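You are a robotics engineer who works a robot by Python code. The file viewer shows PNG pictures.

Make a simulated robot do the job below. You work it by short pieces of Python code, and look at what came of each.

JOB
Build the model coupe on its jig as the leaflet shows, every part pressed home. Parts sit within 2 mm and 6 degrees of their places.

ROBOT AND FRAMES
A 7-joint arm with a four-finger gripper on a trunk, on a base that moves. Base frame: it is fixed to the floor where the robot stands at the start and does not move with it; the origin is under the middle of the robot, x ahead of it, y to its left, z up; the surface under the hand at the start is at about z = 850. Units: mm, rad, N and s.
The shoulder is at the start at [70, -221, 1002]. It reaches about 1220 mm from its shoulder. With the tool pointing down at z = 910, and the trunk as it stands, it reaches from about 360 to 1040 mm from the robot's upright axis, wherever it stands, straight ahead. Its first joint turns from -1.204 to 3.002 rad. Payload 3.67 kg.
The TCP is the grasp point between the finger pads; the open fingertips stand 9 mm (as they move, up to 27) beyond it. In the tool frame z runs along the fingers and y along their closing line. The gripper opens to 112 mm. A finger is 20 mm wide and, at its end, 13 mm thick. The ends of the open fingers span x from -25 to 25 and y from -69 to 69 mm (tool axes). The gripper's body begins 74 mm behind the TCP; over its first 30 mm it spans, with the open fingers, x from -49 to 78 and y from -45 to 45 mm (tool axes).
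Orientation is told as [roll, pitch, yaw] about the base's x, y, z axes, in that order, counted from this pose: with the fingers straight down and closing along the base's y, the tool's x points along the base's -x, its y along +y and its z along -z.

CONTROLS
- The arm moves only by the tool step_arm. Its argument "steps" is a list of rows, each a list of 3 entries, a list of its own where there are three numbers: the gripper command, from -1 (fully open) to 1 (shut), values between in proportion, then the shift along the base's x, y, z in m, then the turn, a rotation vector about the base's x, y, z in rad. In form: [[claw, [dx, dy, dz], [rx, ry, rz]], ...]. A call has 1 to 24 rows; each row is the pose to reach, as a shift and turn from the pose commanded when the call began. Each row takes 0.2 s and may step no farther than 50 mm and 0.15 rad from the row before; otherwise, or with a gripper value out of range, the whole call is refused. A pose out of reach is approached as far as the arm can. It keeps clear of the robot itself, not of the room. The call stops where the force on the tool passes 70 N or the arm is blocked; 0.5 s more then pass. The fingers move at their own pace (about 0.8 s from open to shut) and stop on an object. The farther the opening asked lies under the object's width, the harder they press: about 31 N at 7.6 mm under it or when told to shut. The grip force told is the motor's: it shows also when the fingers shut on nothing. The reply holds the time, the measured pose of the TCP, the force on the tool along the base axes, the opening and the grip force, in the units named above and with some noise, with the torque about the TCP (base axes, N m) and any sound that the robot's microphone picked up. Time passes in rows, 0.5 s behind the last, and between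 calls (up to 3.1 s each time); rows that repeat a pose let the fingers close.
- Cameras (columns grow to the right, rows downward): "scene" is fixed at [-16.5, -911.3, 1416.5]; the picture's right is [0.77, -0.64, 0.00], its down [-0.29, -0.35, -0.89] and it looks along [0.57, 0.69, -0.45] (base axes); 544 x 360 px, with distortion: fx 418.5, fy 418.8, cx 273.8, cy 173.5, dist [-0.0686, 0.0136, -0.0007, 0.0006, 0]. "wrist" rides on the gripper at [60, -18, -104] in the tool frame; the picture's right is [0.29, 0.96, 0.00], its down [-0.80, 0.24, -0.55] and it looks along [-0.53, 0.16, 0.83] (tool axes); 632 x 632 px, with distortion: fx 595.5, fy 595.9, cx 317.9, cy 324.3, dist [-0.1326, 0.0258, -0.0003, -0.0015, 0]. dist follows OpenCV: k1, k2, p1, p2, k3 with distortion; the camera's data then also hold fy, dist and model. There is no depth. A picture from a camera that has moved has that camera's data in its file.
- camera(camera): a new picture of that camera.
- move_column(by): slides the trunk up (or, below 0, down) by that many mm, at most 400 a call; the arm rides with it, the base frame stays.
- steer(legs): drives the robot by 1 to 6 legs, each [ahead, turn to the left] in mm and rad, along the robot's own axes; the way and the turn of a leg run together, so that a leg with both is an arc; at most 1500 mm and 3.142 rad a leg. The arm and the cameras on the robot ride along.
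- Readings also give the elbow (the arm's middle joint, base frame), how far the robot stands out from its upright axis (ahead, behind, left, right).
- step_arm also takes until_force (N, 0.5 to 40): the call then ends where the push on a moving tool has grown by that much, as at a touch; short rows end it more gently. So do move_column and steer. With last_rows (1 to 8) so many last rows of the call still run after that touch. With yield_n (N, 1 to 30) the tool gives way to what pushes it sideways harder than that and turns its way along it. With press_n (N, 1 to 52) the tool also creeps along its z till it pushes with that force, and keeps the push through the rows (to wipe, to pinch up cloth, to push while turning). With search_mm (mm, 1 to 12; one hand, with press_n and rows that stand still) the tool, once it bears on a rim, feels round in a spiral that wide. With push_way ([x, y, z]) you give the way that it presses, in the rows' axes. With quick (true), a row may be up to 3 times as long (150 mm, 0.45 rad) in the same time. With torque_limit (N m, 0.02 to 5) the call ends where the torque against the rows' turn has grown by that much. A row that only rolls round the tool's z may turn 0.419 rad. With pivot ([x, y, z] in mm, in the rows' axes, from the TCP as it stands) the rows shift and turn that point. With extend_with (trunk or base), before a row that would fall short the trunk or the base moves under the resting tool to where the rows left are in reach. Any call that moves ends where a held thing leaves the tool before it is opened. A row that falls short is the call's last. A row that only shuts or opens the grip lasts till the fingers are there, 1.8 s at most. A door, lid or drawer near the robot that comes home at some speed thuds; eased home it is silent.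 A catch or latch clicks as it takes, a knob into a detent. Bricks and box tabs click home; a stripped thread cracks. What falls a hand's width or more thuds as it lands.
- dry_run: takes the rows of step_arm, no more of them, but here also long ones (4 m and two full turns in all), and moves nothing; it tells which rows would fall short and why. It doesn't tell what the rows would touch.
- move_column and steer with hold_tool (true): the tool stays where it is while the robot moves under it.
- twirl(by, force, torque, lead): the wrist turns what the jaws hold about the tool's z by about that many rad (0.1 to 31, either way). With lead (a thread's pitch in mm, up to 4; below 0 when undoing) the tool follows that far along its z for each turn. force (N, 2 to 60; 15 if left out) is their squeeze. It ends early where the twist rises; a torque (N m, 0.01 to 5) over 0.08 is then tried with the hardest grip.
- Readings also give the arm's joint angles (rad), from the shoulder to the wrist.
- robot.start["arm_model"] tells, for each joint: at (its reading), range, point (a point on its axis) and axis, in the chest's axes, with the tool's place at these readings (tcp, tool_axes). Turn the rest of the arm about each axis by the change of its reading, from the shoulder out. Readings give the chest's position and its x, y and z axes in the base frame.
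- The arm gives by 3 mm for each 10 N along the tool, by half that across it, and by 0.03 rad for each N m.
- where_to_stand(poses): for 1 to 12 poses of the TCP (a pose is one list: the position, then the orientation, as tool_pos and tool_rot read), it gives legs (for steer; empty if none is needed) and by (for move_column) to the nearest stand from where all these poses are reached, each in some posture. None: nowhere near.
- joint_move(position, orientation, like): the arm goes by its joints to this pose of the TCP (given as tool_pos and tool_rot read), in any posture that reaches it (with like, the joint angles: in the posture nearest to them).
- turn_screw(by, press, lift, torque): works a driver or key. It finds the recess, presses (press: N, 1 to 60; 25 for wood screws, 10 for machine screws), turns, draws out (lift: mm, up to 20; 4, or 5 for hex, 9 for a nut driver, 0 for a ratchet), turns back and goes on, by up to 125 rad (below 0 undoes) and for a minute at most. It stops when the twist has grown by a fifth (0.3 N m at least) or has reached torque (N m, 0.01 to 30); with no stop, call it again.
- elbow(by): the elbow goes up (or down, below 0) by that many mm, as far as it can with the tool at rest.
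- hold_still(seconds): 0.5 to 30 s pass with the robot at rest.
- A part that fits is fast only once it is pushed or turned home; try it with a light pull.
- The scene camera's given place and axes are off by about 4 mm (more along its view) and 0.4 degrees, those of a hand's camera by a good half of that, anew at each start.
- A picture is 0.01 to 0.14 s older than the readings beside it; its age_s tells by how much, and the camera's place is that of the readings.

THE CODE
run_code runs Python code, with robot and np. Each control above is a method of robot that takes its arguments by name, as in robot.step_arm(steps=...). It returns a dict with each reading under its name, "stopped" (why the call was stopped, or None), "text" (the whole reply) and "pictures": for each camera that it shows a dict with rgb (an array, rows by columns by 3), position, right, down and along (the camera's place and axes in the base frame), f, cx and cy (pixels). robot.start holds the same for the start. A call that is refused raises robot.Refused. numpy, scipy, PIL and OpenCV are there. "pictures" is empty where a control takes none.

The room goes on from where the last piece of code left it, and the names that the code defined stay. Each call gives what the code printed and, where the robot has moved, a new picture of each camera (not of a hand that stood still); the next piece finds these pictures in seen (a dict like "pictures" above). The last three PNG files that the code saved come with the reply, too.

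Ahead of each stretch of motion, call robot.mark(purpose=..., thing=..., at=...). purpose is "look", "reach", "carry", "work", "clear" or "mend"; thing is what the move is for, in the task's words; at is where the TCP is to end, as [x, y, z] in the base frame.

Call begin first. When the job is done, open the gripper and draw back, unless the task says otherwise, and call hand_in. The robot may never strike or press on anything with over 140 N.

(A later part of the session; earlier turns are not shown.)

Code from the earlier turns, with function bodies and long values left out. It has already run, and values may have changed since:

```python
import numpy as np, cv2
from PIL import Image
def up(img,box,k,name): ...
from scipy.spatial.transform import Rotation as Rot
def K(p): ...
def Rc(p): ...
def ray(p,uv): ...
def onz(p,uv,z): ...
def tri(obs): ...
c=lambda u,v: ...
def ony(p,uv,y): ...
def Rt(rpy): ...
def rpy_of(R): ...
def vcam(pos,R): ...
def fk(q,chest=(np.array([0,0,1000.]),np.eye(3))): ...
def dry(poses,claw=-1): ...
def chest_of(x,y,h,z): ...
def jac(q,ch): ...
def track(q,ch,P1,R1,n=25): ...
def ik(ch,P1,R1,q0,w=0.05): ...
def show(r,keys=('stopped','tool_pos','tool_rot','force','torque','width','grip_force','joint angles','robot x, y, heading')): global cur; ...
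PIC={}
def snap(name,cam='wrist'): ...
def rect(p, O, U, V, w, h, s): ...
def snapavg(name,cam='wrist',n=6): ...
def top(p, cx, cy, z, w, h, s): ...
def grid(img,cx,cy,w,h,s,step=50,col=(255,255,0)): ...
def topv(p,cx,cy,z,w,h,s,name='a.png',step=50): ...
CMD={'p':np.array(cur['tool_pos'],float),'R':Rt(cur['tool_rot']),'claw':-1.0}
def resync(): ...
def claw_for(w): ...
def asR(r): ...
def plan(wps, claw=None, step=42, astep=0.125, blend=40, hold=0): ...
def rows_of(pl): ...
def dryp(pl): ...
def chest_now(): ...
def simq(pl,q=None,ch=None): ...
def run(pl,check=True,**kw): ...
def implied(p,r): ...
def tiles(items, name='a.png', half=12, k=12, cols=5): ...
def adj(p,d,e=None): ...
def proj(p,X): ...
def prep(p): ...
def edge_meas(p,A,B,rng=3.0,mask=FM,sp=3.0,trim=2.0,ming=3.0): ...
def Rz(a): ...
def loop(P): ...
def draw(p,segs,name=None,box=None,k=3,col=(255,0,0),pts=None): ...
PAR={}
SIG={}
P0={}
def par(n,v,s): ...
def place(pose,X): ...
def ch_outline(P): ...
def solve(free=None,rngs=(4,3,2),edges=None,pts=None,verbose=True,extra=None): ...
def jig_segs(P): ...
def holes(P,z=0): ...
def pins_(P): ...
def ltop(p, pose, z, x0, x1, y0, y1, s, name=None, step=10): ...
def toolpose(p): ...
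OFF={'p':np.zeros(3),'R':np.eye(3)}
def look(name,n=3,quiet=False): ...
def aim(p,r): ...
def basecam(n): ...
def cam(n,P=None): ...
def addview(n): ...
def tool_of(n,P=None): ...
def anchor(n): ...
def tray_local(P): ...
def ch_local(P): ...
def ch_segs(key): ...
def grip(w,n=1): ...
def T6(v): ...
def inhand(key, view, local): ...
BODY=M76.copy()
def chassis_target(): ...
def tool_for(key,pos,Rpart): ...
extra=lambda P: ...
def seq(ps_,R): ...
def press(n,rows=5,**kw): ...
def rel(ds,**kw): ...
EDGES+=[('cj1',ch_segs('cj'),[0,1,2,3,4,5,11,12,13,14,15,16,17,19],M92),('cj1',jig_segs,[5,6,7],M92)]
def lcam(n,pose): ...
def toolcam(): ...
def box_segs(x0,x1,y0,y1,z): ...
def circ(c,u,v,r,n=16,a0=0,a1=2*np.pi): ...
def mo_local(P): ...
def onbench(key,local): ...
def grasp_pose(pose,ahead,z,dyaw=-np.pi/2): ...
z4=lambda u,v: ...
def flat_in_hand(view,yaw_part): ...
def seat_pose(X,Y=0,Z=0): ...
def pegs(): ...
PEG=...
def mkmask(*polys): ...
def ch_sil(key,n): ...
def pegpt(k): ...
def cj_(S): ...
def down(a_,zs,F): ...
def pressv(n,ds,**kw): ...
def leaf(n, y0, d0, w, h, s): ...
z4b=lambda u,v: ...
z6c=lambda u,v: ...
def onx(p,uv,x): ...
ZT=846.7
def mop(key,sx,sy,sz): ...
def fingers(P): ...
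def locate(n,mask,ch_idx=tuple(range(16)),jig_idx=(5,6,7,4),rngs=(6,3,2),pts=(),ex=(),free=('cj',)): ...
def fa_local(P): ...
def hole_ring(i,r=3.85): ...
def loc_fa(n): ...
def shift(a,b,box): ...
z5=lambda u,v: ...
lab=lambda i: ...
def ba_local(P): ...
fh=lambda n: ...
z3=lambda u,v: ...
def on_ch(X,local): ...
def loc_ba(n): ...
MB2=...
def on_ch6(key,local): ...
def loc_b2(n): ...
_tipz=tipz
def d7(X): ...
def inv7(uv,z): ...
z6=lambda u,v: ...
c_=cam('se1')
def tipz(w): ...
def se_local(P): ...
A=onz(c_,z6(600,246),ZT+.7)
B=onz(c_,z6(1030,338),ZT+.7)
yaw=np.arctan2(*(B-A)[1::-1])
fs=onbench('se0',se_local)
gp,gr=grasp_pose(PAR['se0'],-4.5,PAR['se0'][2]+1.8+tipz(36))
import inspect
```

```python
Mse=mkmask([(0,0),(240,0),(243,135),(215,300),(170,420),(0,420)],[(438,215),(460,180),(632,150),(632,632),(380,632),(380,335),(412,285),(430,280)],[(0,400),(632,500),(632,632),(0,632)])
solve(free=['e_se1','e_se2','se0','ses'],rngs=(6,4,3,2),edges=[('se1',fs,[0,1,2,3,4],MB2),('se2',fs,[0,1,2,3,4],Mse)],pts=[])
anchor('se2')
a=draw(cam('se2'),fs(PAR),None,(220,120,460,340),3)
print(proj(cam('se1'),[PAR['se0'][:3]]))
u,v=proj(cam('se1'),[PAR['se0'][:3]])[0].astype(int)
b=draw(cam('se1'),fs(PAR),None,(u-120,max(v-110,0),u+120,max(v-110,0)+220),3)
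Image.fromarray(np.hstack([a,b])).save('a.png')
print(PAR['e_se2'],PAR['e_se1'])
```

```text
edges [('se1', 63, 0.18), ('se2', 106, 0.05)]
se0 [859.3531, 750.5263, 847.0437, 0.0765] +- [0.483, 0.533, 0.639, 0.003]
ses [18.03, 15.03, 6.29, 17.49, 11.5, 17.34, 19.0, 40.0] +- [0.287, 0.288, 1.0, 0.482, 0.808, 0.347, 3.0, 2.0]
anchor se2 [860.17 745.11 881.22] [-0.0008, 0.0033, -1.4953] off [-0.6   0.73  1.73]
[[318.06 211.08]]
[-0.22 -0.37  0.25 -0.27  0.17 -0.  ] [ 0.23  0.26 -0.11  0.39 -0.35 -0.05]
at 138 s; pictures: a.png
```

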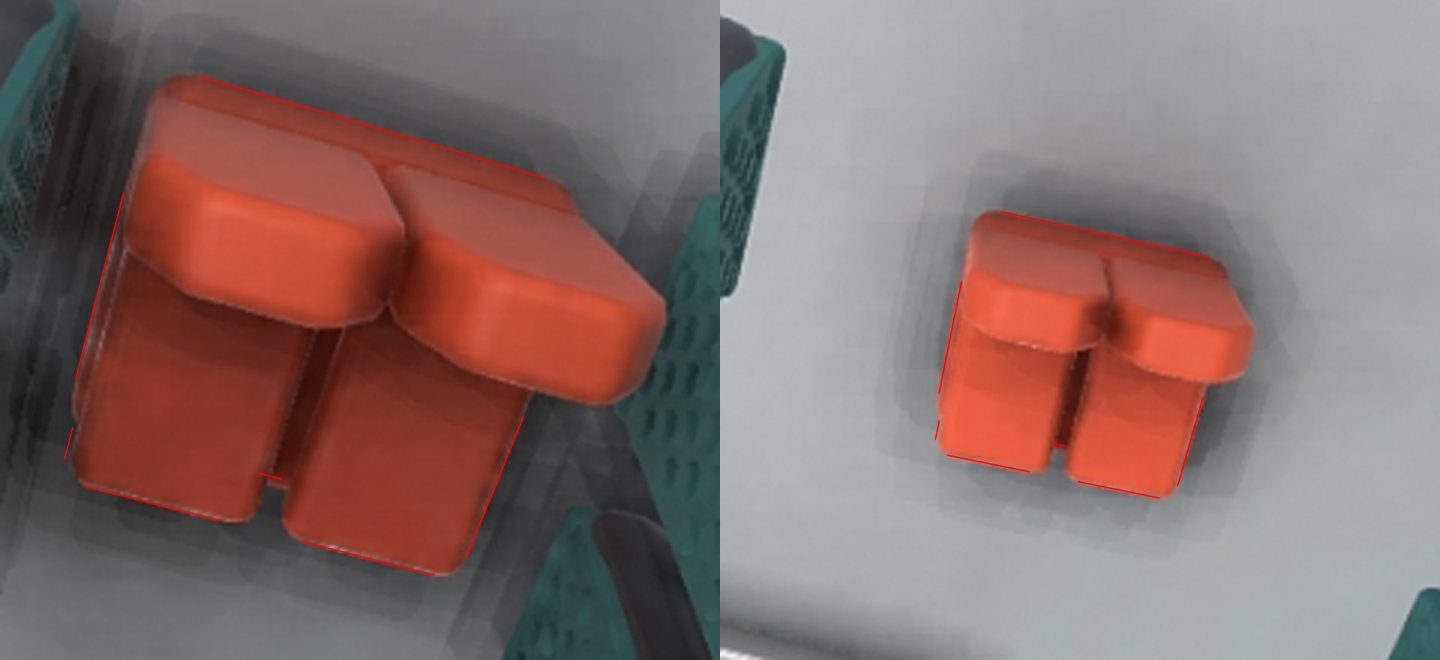

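```python
gp,gr=grasp_pose(PAR['se0'],4.5,879.0);print(gp,gr)
robot.mark(purpose='reach',thing='seat',at=[float(x) for x in gp])
a_=aim(gp,gr)
run([(CMD['claw'],a_[0],a_[1])],check=False)
grip(25)
look('se3',4)
Image.fromarray(PIC['se3']['rgb']).save('b.png')
```

```text
[859.01 755.01 879.  ] [0, 0, np.float64(-1.494346282168458)]
stopped: None; tool_pos: [858.4, 754.7, 879.3]; tool_rot: [0.005, -0.004, -1.497]; force: [1.1, -0.5, -0.3]; torque: [0.0, 0.01, 0.01]; width: 49.7; grip_force: 0.1; joint angles: [1.812, -0.206, -0.045, 0.958, 0.115, -0.85, 2.142]; robot x, y, heading: [-3.7, 325.7, 0.532]
  >> joints allow a turn about the tool's z of: [1.047, -5.585]
  err vs cmd [-1.21  0.41  2.03] [-5.8 -0.1  2.1] mrad
stopped: None; tool_pos: [859.3, 755.8, 880.2]; tool_rot: [0.005, -0.004, -1.497]; force: [0.4, -0.2, 0.8]; torque: [-0.03, 0.04, 0.0]; width: 36.0; grip_force: 31.0; joint angles: [1.812, -0.206, -0.045, 0.958, 0.117, -0.85, 2.142]; robot x, y, heading: [-3.7, 325.7, 0.533]
  >> mean force: [-0.28, 0.21, 0.41] | joints allow a turn about the tool's z of: [1.047, -5.585]
se3 cam-implied tool [858.73 756.24 878.41] [0.0046, -0.0053, -1.4935] - cmd [-0.89  1.96  1.14] [-7.1  0.2  5.6] - reading [-0.57  0.44 -1.79]
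at 139 s; pictures: scene, wrist, b.png
```

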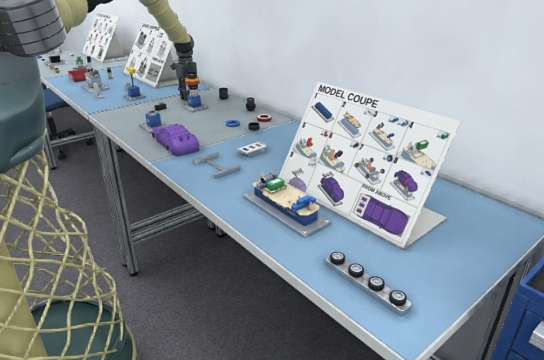

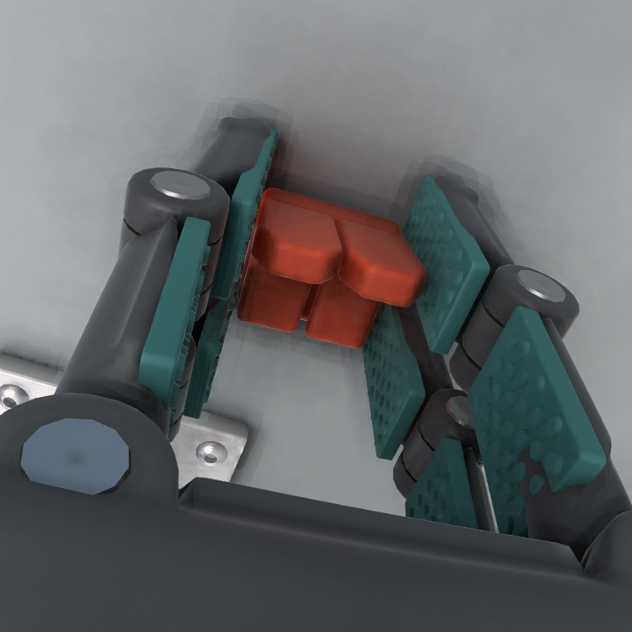

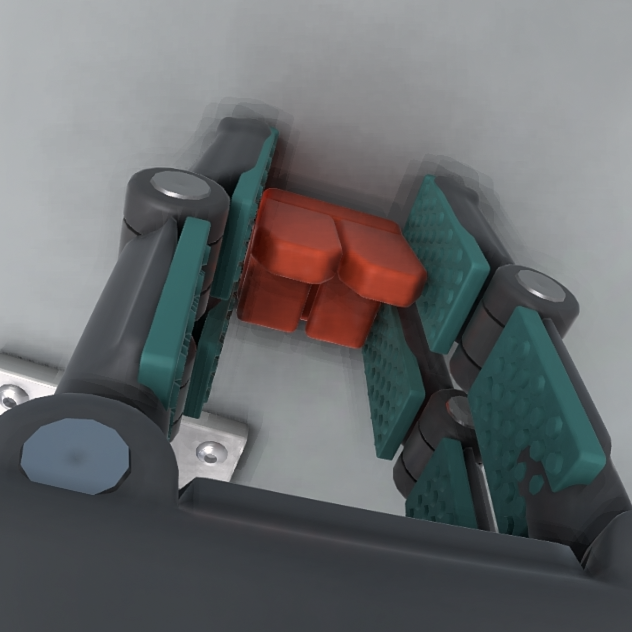

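```python
gp,gr=grasp_pose(PAR['se0'],-4.5,879.0);print(gp,gr)
robot.mark(purpose='mend',thing='seat',at=[float(x) for x in gp])
OFF['p']=np.array([-0.7,1.0,1.3]);OFF['R']=Rot.from_rotvec([-0.003,0.001,0.003]).as_matrix()
a_=aim(gp,gr)
c_=claw_for(46)
run([(c_,CMD['p'],CMD['R']),(c_,CMD['p'],CMD['R']),(c_,a_[0],a_[1]),(c_,a_[0],a_[1])],check=False)
look('se4',3)
solve(free=['e_se4'],rngs=(8,6,4,3,2),edges=[('se4',fs,[0,2,3],Mse)],pts=[])
anchor('se4')
draw(cam('se4'),fs(PAR),'a.png',(200,120,460,380),3)
```

```text
[859.7  746.04 879.  ] [0, 0, np.float64(-1.494346282168458)]
stopped: None; tool_pos: [860.5, 744.6, 879.4]; tool_rot: [-0.001, 0.003, -1.496]; force: [0.3, -0.2, -0.1]; torque: [-0.03, 0.01, -0.01]; width: 46.5; grip_force: 0.0; joint angles: [1.824, -0.192, -0.038, 0.983, 0.12, -0.84, 2.124]; robot x, y, heading: [-3.7, 325.7, 0.533]
  >> joints allow a turn about the tool's z of: [1.047, -5.585]
  err vs cmd [ 0.1  -0.44  1.7 ] [-0.1  2.2  1.4] mrad
se4 cam-implied tool [859.61 744.85 879.01] [-0.0033, 0.0022, -1.4941] - cmd [-0.79 -0.19  1.31] [-1.1  4.4  3.3] - reading [-0.89  0.25 -0.39]
edges [('se4', 70, 0.05)]
anchor se4 [860.23 745.36 879.4 ] [-0.0022, 0.003, -1.4949] off [-0.17  0.32  1.7 ]
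at 141 s; pictures: scene, wrist, a.png
```

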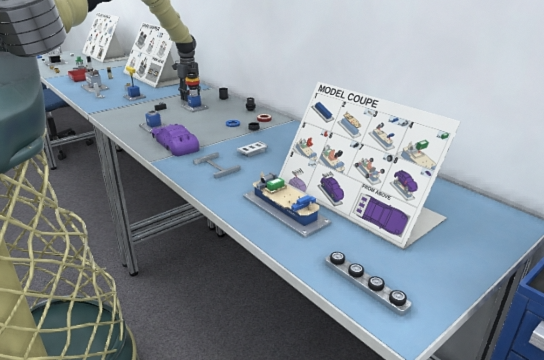

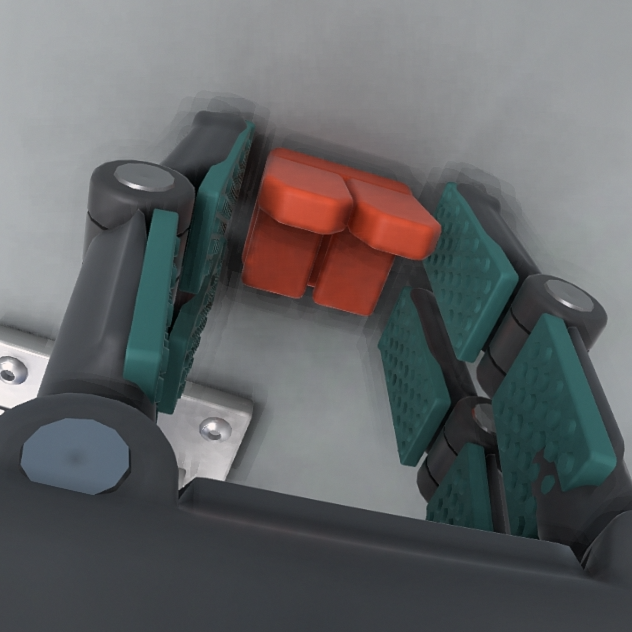

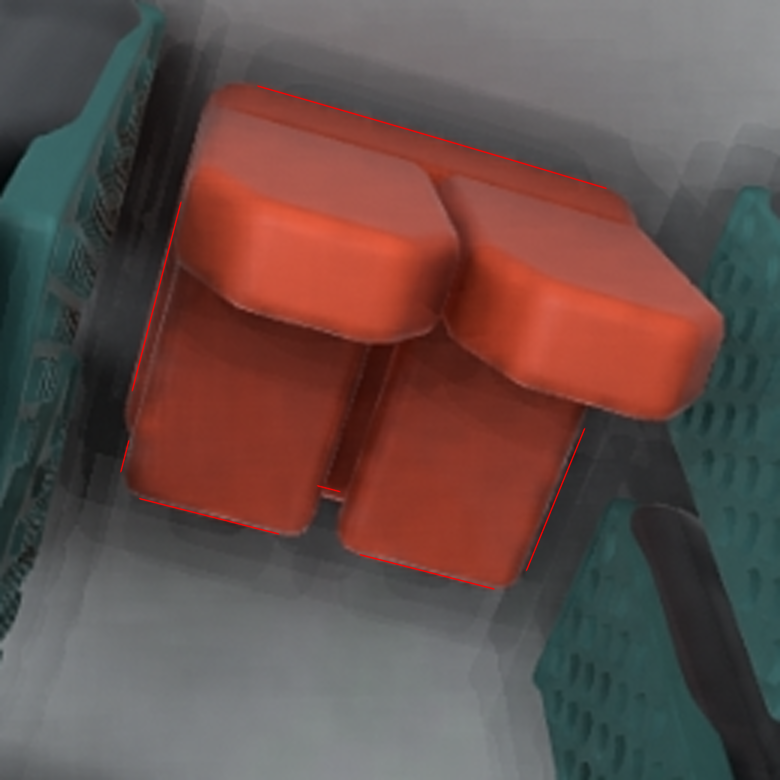

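```python
grip(25)
look('se5',4)
Image.fromarray(PIC['se5']['rgb']).save('b.png')
print(PAR['h_ba'],SIG['h_ba'],P0['h_ba'])
```

```text
stopped: None; tool_pos: [860.9, 744.1, 879.2]; tool_rot: [-0.001, 0.003, -1.496]; force: [0.1, 0.1, 0.2]; torque: [-0.03, -0.03, 0.0]; width: 35.9; grip_force: 31.0; joint angles: [1.822, -0.192, -0.038, 0.983, 0.12, -0.84, 2.124]; robot x, y, heading: [-3.7, 325.7, 0.533]
  >> mean force: [-0.16, 0.1, 0.27] | joints allow a turn about the tool's z of: [1.047, -5.585]
se5 cam-implied tool [859.96 744.4  878.87] [-0.0036, 0.0027, -1.4941] - cmd [-0.43 -0.64  1.17] [-0.6  4.8  3.2] - reading [-0.94  0.3  -0.33]
[  0.44   0.15 -38.12   0.     0.01   1.57] [3.   0.3  1.   0.   0.   0.03] [  0.     0.   -38.3    0.     0.     1.57]
at 141 s; pictures: scene, wrist, b.png
```

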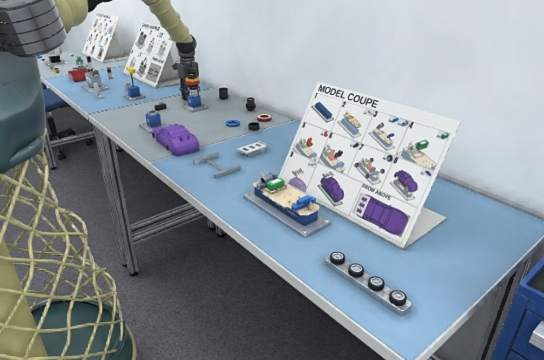

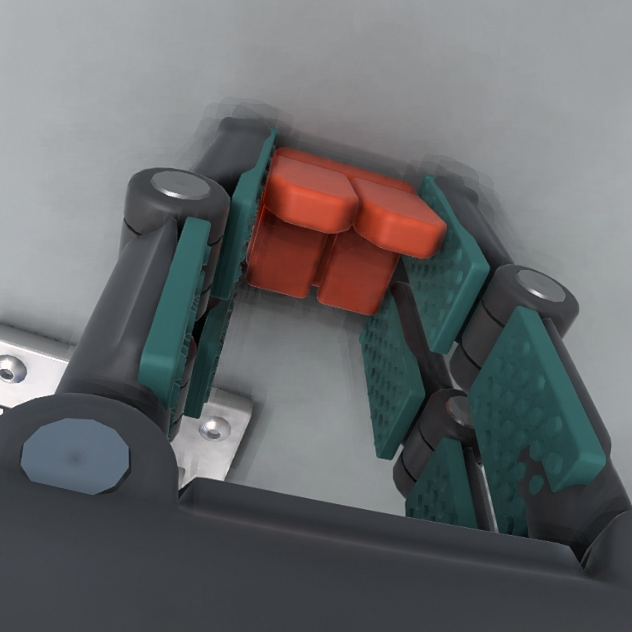

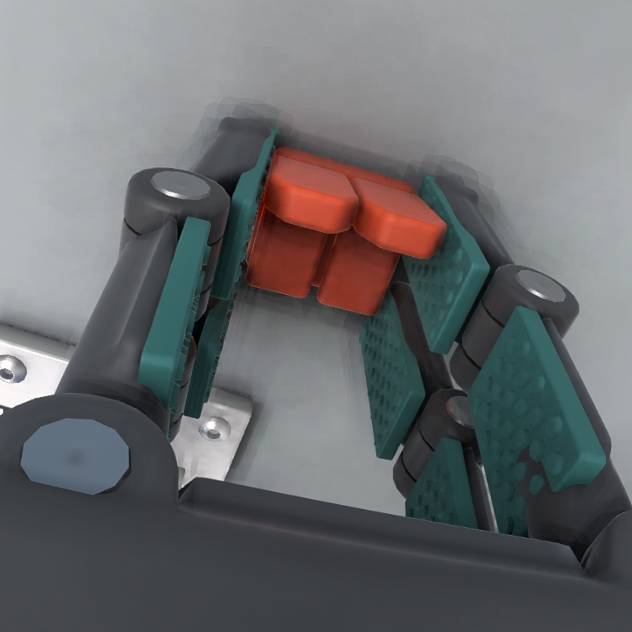

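```python
fl=flat_in_hand('se4',PAR['se0'][3]);print(fl)
par('h_se',[-5.2,0,-32.2,fl[0],fl[1],np.pi/2],[2,0.3,0.6,0.003,0.003,0.02])
fh=inhand('h_se','se5',se_local)
Mse5=mkmask([(0,0),(280,0),(279,135),(262,205),(246,280),(215,420),(0,420)],[(420,215),(424,172),(632,150),(632,632),(360,632),(358,335),(380,312),(392,282),(402,270)],[(0,400),(632,500),(632,632),(0,632)])
solve(free=['h_se'],rngs=(6,4,3,2),edges=[('se5',fh,[0,2,3,4],Mse5)],pts=[],verbose=2)
draw(cam('se5'),fh(PAR),'a.png',(220,120,460,340),4)
print(np.round(PAR['h_se'],4).tolist())
sp,sR=seat_pose(-0.4);tp,tR=tool_for('h_se',sp,sR);print(tp,rpy_of(tR))
```

```text
[-0.   -0.    1.57]
edges [('se5', 88, 0.04)]
h_se [-5.58, 0.16, -32.21, -0.0, -0.0, 1.57] +- [0.094, 0.073, 0.188, 0.003, 0.003, 0.003]
[-5.5823, 0.1608, -32.2147, -0.0029, -0.0018, 1.5746]
[ 580.22 -238.19  922.29] [-0.    0.   -1.57]
at 141 s; pictures: a.png
```

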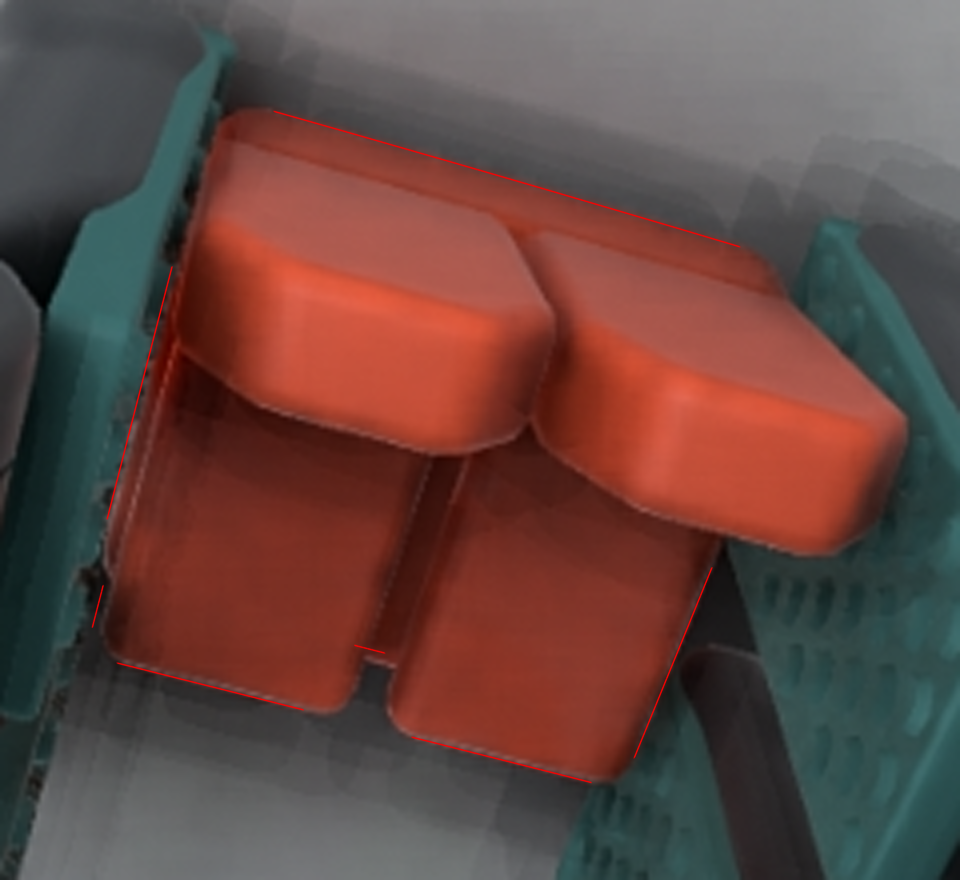

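```python
robot.mark(purpose='carry',thing='seat',at=[float(x) for x in tp])
OFF['p']=np.array([-0.3,0.,0.8]);OFF['R']=np.eye(3)
a_=aim(tp+[0,0,32],tR)
pl=plan([(CMD['p']+[0,0,110],CMD['R']),((725,690,1055),a_[1]),((600,300,1030),a_[1]),(a_[0]+[0,0,45],a_[1]),(a_[0],a_[1])],blend=60,hold=2)
print(len(pl))
run(pl)
look('se6',4)
draw(cam('se6'),ch_sil('cj','se6')(PAR)+list(jig_segs(PAR)),'a.png',None,2)
```

```text
34
stopped: None; tool_pos: [578.4, -237.7, 956.5]; tool_rot: [-0.007, 0.001, -1.571]; force: [1.1, -0.2, 0.6]; torque: [0.0, -0.01, 0.01]; width: 35.9; grip_force: 30.8; joint angles: [2.869, 0.785, -1.211, 2.033, 0.021, -0.288, 0.764]; robot x, y, heading: [-3.7, 325.7, 0.533]
  >> mean force: [-0.01, 0.26, -0.32] | joints allow a turn about the tool's z of: [3.316, -4.014]
  err vs cmd [-2.12  0.49  3.01] [-1.8  5.2  2.9] mrad
se6 cam-implied tool [ 578.55 -236.91  955.91] [-0.0067, -0.0021, -1.57] - cmd [-1.98  1.28  2.42] [-4.9  4.9  3.9] - reading [ 0.15  0.79 -0.59]
Traceback (most recent call last):
  File "code98", line 8, in <module>
    draw(cam('se6'),ch_sil('cj','se6')(PAR)+list(jig_segs(PAR)),'a.png',None,2)
                    ~~~~~~~~~~~~~~~~~~~~~~~^~~~~~~~~~~~~~~~~~~~
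ValueError: operands could not be broadcast together with shapes (24,2,3) (8,2,3)
at 149 s; pictures: scene, wrist
```

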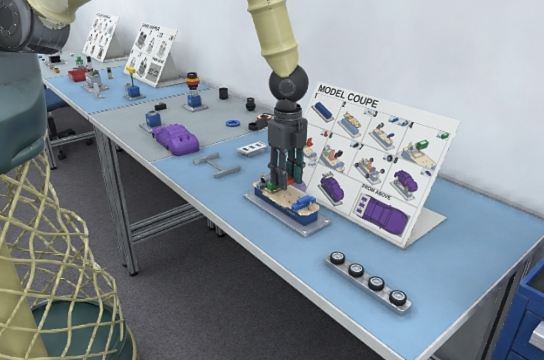

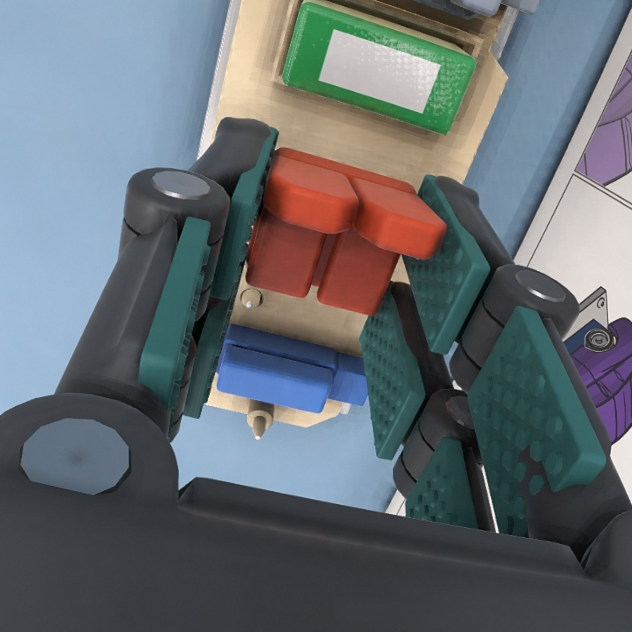

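```python
print(PEG)
S_=ch_sil('cj','se6')(PAR)
im=draw(cam('se6'),list(S_)+list(jig_segs(PAR)),None,None,2)
for i,s in enumerate(S_):
    uv=proj(cam('se6'),[(s[0]+s[1])/2])[0]*2
    if 0<uv[0]<1264 and 0<uv[1]<1264: cv2.putText(im,str(i),tuple(uv.astype(int)),0,0.7,(255,255,0),2)
Image.fromarray(im).save('a.png')
```

```text
{'rR': [-66.4, -13, 6.3], 'rL': [-66.4, 13, 6.3], 'sR': [8.6, -9, 3.55], 'sL': [8.6, 9, 3.55], 'dR': [34.6, -16, 6.1], 'dL': [34.6, 16, 6.1], 'fR': [67.7, -13, 6.1], 'fL': [67.7, 13, 6.1], 'pR': [-92, 0, 28.5], 'pF': [90.3, 0, 21.5]}
at 149 s; pictures: a.png
```

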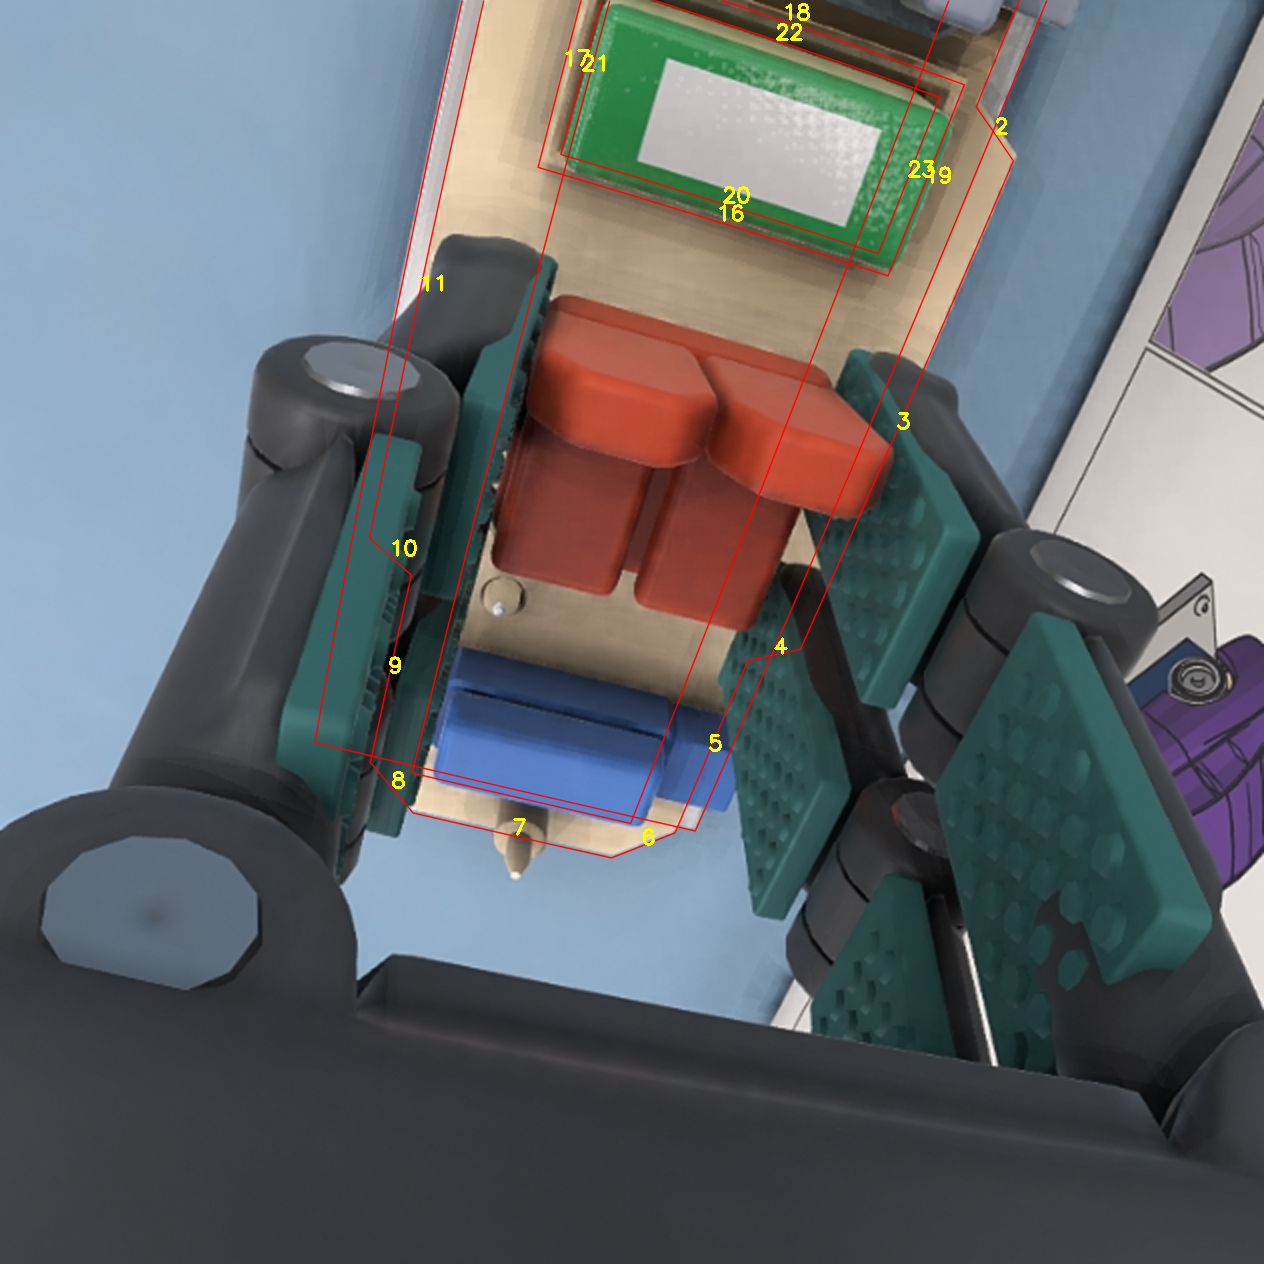

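```python
MSE=mkmask([(0,632),(0,380),(55,380),(120,170),(185,160),(215,113),(275,115),(285,143),(420,178),(440,170),(480,195),(515,255),(585,290),(632,420),(632,632),(390,520),(380,470),(357,340),(372,318),(245,292),(230,330),(205,420),(185,470)],[(243,400),(277,400),(277,445),(243,445)])
print(holes(PAR))
locate('se6',MSE,ch_idx=(2,3,6,7,11),jig_idx=(5,7),free=(),ex=[('se6',hole_ring(0),list(range(12)),MSE)][:0])
S_=ch_sil('cj','se6')(PAR)
a=draw(cam('se6'),list(S_[:20])+list(hole_ring(0)(PAR))+list(hole_ring(1)(PAR)),None,(180,0,540,450),3,pts=pegs())
Image.fromarray(a).save('a.png')
fh=inhand('h_se','se6',se_local);h0=PAR['h_se'].copy()
solve(free=['h_se'],rngs=(3,2),edges=[('se6',fh,[0,2,3,4],Mse5)],pts=[],verbose=2);print(PAR['h_se']-h0)
```

```text
[[-89.48  15.1    0.  ]
 [ 48.54 -13.88   0.  ]]
edges [('se6', 107, 0.11), ('se6', 96, 0.32)]
anchor se6 [ 578.44 -238.38  955.96] [-0.0061, -0.0016, -1.5701] off [-2.08 -0.19  2.47]
  vs reading [ 0.04 -0.68 -0.54] vs cam [-0.11 -1.47  0.05]
edges [('se6', 87, 0.07)]
h_se [-5.37, 0.23, -32.81, -0.0, -0.0, 1.57] +- [0.095, 0.073, 0.189, 0.003, 0.003, 0.003]
[ 0.22  0.07 -0.6   0.   -0.   -0.  ]
at 149 s; pictures: a.png
```

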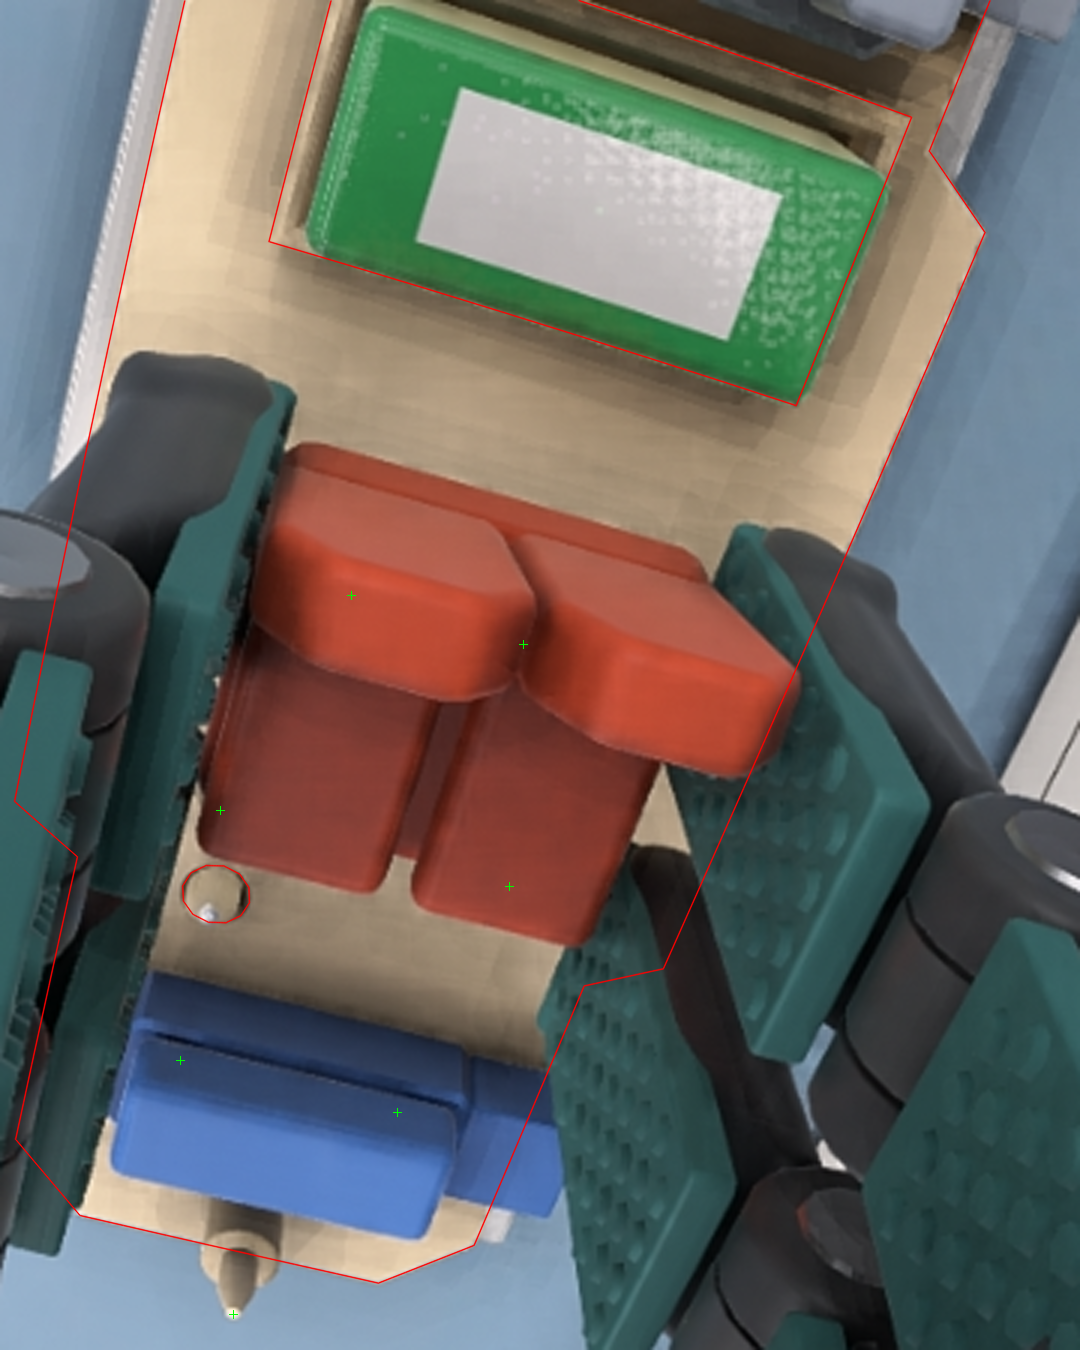

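```python
PAR['h_se'][:3]=[-5.5,0.2,-32.4]
tp,tR=tool_for('h_se',*seat_pose(-0.4));print(tp,np.round(rpy_of(tR),4))
a_=aim(tp+[0,0,7],tR)
run(seq([a_[0]+[0,0,14],a_[0]+[0,0,3],a_[0],a_[0]],a_[1]),check=False)
look('se7',4)
locate('se7',MSE,ch_idx=(2,3,6,7,11),jig_idx=(5,7),free=(),ex=[('se7',hole_ring(1),list(range(12)),MSE)][:0])
print('tool - target',tool_of('se7')[0]-tp, Rot.from_matrix(tool_of('se7')[1]@tR.T).as_rotvec()*1000)
S_=ch_sil('cj','se7')(PAR)
draw(cam('se7'),list(S_[:20])+list(hole_ring(1)(PAR)),'a.png',(160,0,560,500),2,pts=pegs())
```

```text
[ 580.19 -238.1   922.48] [-0.    0.   -1.57]
stopped: None; tool_pos: [581.7, -236.4, 930.3]; tool_rot: [0.0, 0.005, -1.572]; force: [0.7, 0.0, -0.5]; torque: [0.0, 0.01, -0.01]; width: 35.9; grip_force: 30.4; joint angles: [2.852, 0.829, -1.192, 2.023, 0.024, -0.251, 0.761]; robot x, y, heading: [-3.7, 325.7, 0.533]
  >> joints allow a turn about the tool's z of: [3.316, -4.014]
  err vs cmd [-0.57  1.51  3.29] [-2.1  2.5  5.1] mrad
se7 cam-implied tool [ 581.66 -235.93  930.05] [-0.0019, 0.0052, -1.5697] - cmd [-0.61  1.99  3.04] [-1.9  4.4  7.4] - reading [-0.04  0.47 -0.25]
edges [('se7', 110, 0.19), ('se7', 94, 0.34)]
anchor se7 [ 580.61 -236.83  930.81] [-0.0, 0.0034, -1.57] off [-1.66  1.09  3.81]
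  vs reading [-1.09 -0.43  0.51] vs cam [-1.05 -0.9   0.76]
tool - target [0.42 1.27 8.33] [ 0.72 -1.82  3.33]
at 151 s; pictures: scene, wrist, a.png
```

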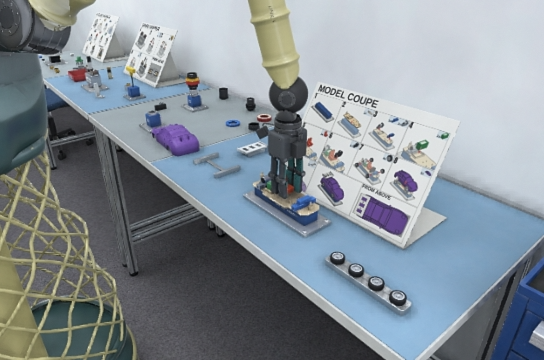

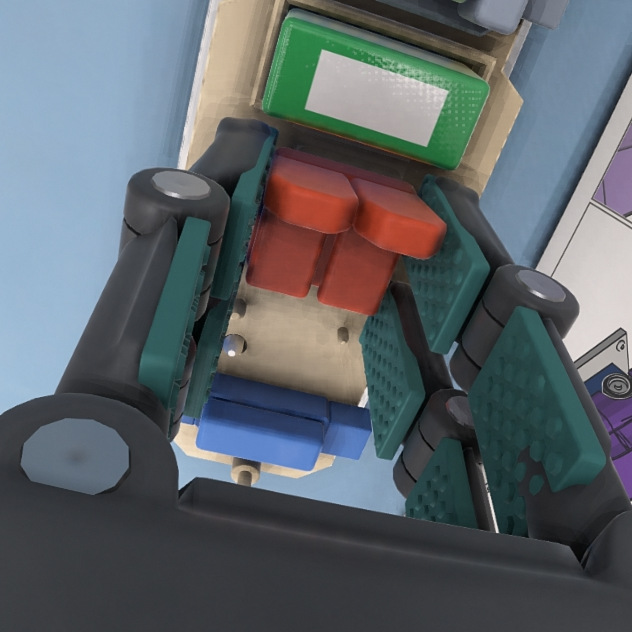

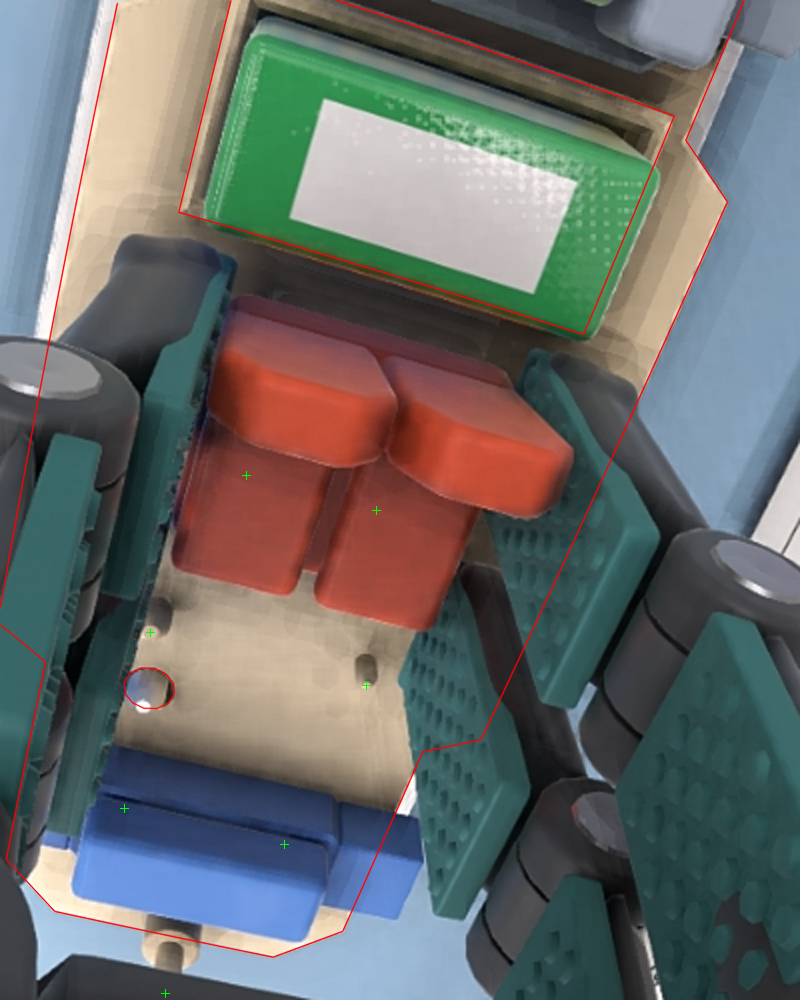

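```python
robot.mark(purpose='carry',thing='seat',at=[float(x) for x in tp])
a_=aim(tp,tR)
r=down(a_,[6.5,5,3.5,2,0.5,-1,-2.5,-4],6)
look('se8',3)
locate('se8',MSE,ch_idx=(2,3,6,7,11),jig_idx=(5,7),free=())
print('tool - target',tool_of('se8')[0]-tp)
S_=ch_sil('cj','se8')(PAR)
draw(cam('se8'),list(S_[:20])+list(hole_ring(1)(PAR))+list(inhand('h_se','se8',se_local)(PAR)),'a.png',(160,0,560,500),2,pts=pegs())
```

```text
stopped: stopped in row 3: the force on the tool changed by as much as was asked; the commanded pose now lies on the row's line, as far along as the tool got; tool_pos: [582.3, -239.1, 925.8]; tool_rot: [-0.001, 0.007, -1.58]; force: [-1.5, 1.2, -0.4]; torque: [-0.01, 0.02, 0.0]; width: 35.9; grip_force: 31.0; joint angles: [2.845, 0.846, -1.19, 2.005, 0.028, -0.257, 0.764]; robot x, y, heading: [-3.7, 325.7, 0.532]
  >> joints allow a turn about the tool's z of: [3.316, -4.014] | stopped in row 3: the force on the tool changed by as much as was asked; the commanded pose now lies on the row's line, as far along as the tool got
se8 cam-implied tool [ 581.45 -238.67  924.01] [-0.0033, 0.0055, -1.5791] - cmd [-0.4   0.52  2.02] [-0.9  4.   1.3] - reading [-0.85  0.43 -1.79]
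edges [('se8', 109, 1.41), ('se8', 85, 0.6)]
anchor se8 [ 581.86 -240.06  924.37] [-0.0035, 0.003, -1.5801] off [ 0.01 -0.88  2.38]
  vs reading [-0.44 -0.96 -1.43] vs cam [ 0.4  -1.39  0.36]
tool - target [ 1.66 -1.96  1.9 ]
at 152 s; pictures: scene, wrist, a.png
```

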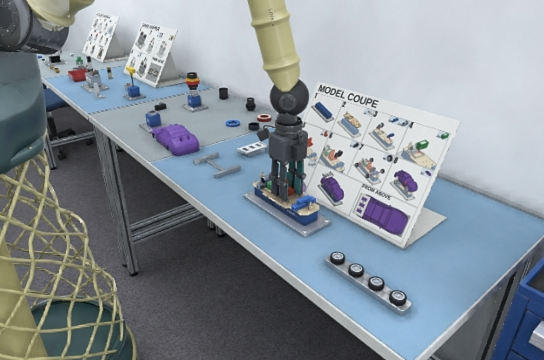

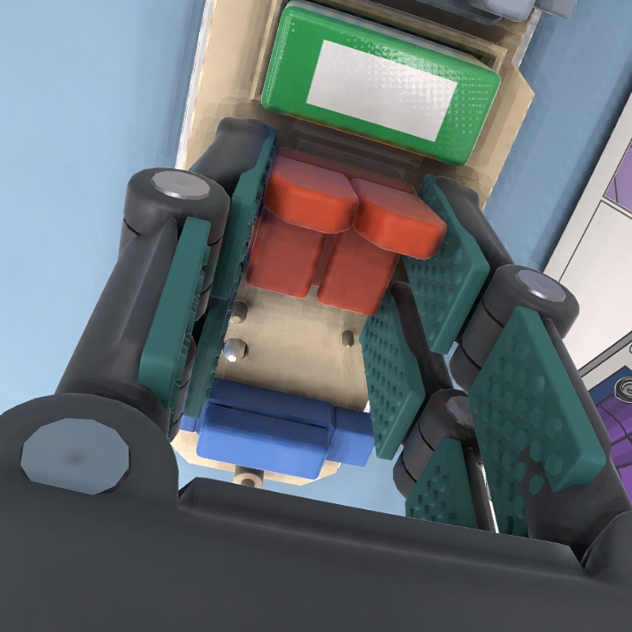

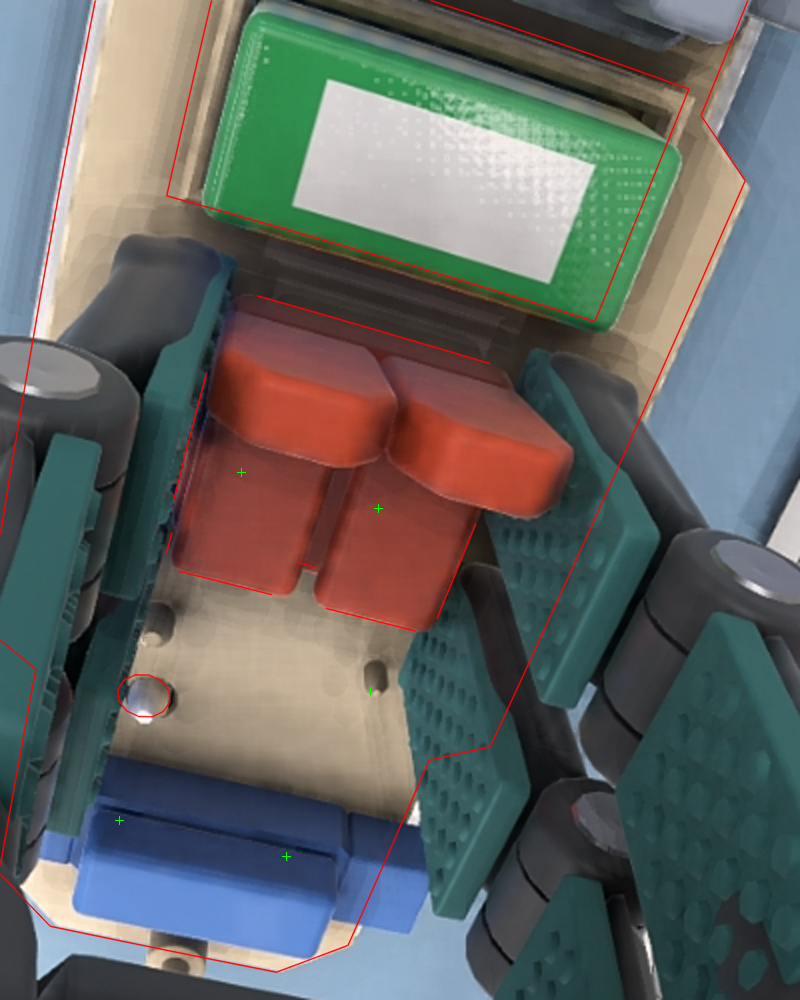

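```python
PAR['e_se8'][:]=0
pk=lambda k:(lambda P:[place(P['cj'],PEG[k])])
pt8=[('se8',pk('dL'),np.array([160+375.5/2,692/2-.5]),0.7),('se8',pk('dR'),np.array([160+151/2,638/2-.5]),0.7)]
solve(free=['e_se8'],rngs=(2,),edges=[],pts=pt8)
locate('se8',MSE,ch_idx=(2,3,6,7,11,17),jig_idx=(5,7),free=(),rngs=(4,3,2),pts=pt8)
print('tool - target',tool_of('se8')[0]-tp,Rot.from_matrix(tool_of('se8')[1]@tR.T).as_rotvec()*1000)
S_=ch_sil('cj','se8')(PAR)
draw(cam('se8'),list(S_[:20])+list(hole_ring(1)(PAR))+list(inhand('h_se','se8',se_local)(PAR)),'a.png',(160,0,560,500),2,pts=pegs())
print(PAR['e_se8'])
```

```text
edges []
pts 0.27
edges [('se8', 155, 0.23), ('se8', 84, 0.46)]
pts 0.43
anchor se8 [ 580.59 -239.57  925.35] [-0.001, 0.0047, -1.5781] off [-1.26 -0.39  3.36]
  vs reading [-1.71 -0.47 -0.45] vs cam [-0.86 -0.9   1.34]
tool - target [ 0.4  -1.47  2.87] [ 2.05 -0.89 -4.79]
[-1.77 -0.11  0.07  1.82 -1.39  0.83]
at 152 s; pictures: a.png
```

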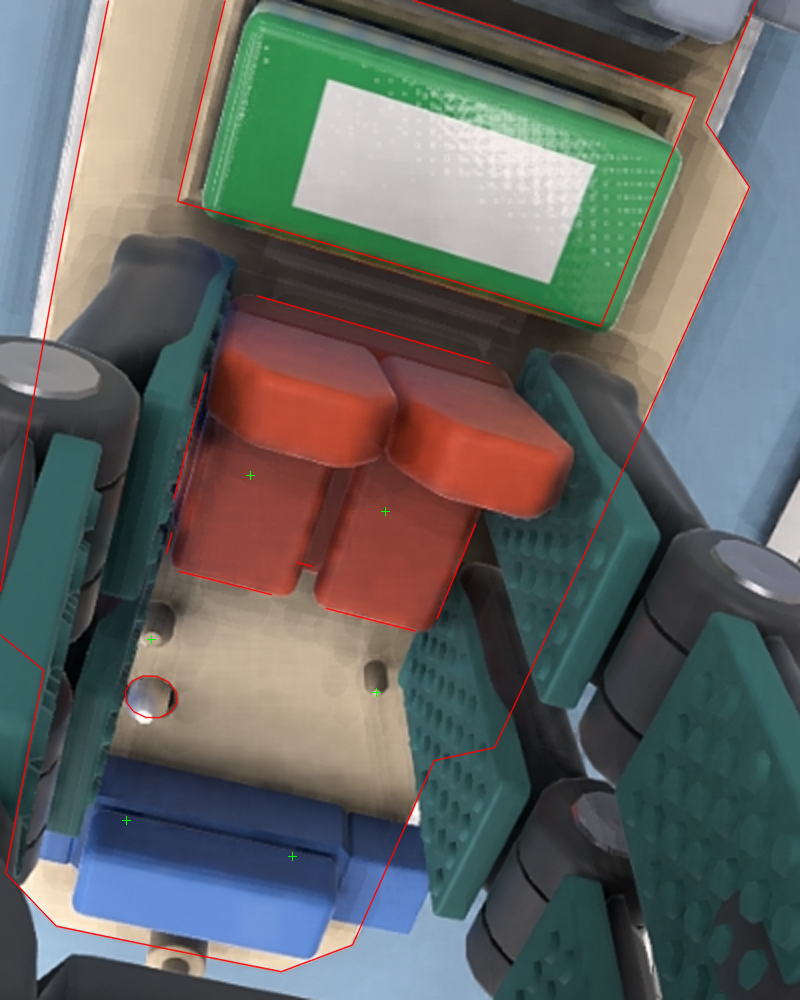

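```python
robot.mark(purpose='work',thing='seat',at=[float(x) for x in tp])
r=pressv(14,[[-0.3,1.0,0]]*5)
look('se9',3)
Image.fromarray(PIC['se9']['rgb']).save('b.png')
```

```text
stopped: None; tool_pos: [580.4, -238.4, 923.1]; tool_rot: [0.001, 0.006, -1.577]; force: [-1.5, -3.0, 13.6]; torque: [0.03, 0.03, 0.0]; width: 35.9; grip_force: 30.6; joint angles: [2.843, 0.855, -1.189, 1.997, 0.028, -0.255, 0.761]; robot x, y, heading: [-3.7, 325.7, 0.532]
  >> mean force: [-1.12, -4.17, 12.19] | joints allow a turn about the tool's z of: [3.316, -4.189] | heard: snap
se9 cam-implied tool [ 579.38 -237.8   924.46] [-0.0003, 0.0039, -1.5773] - cmd [-2.17  0.38  4.72] [-2.5  1.   3.1] - reading [-1.02  0.6   1.36]
at 153 s; pictures: scene, wrist, b.png
```

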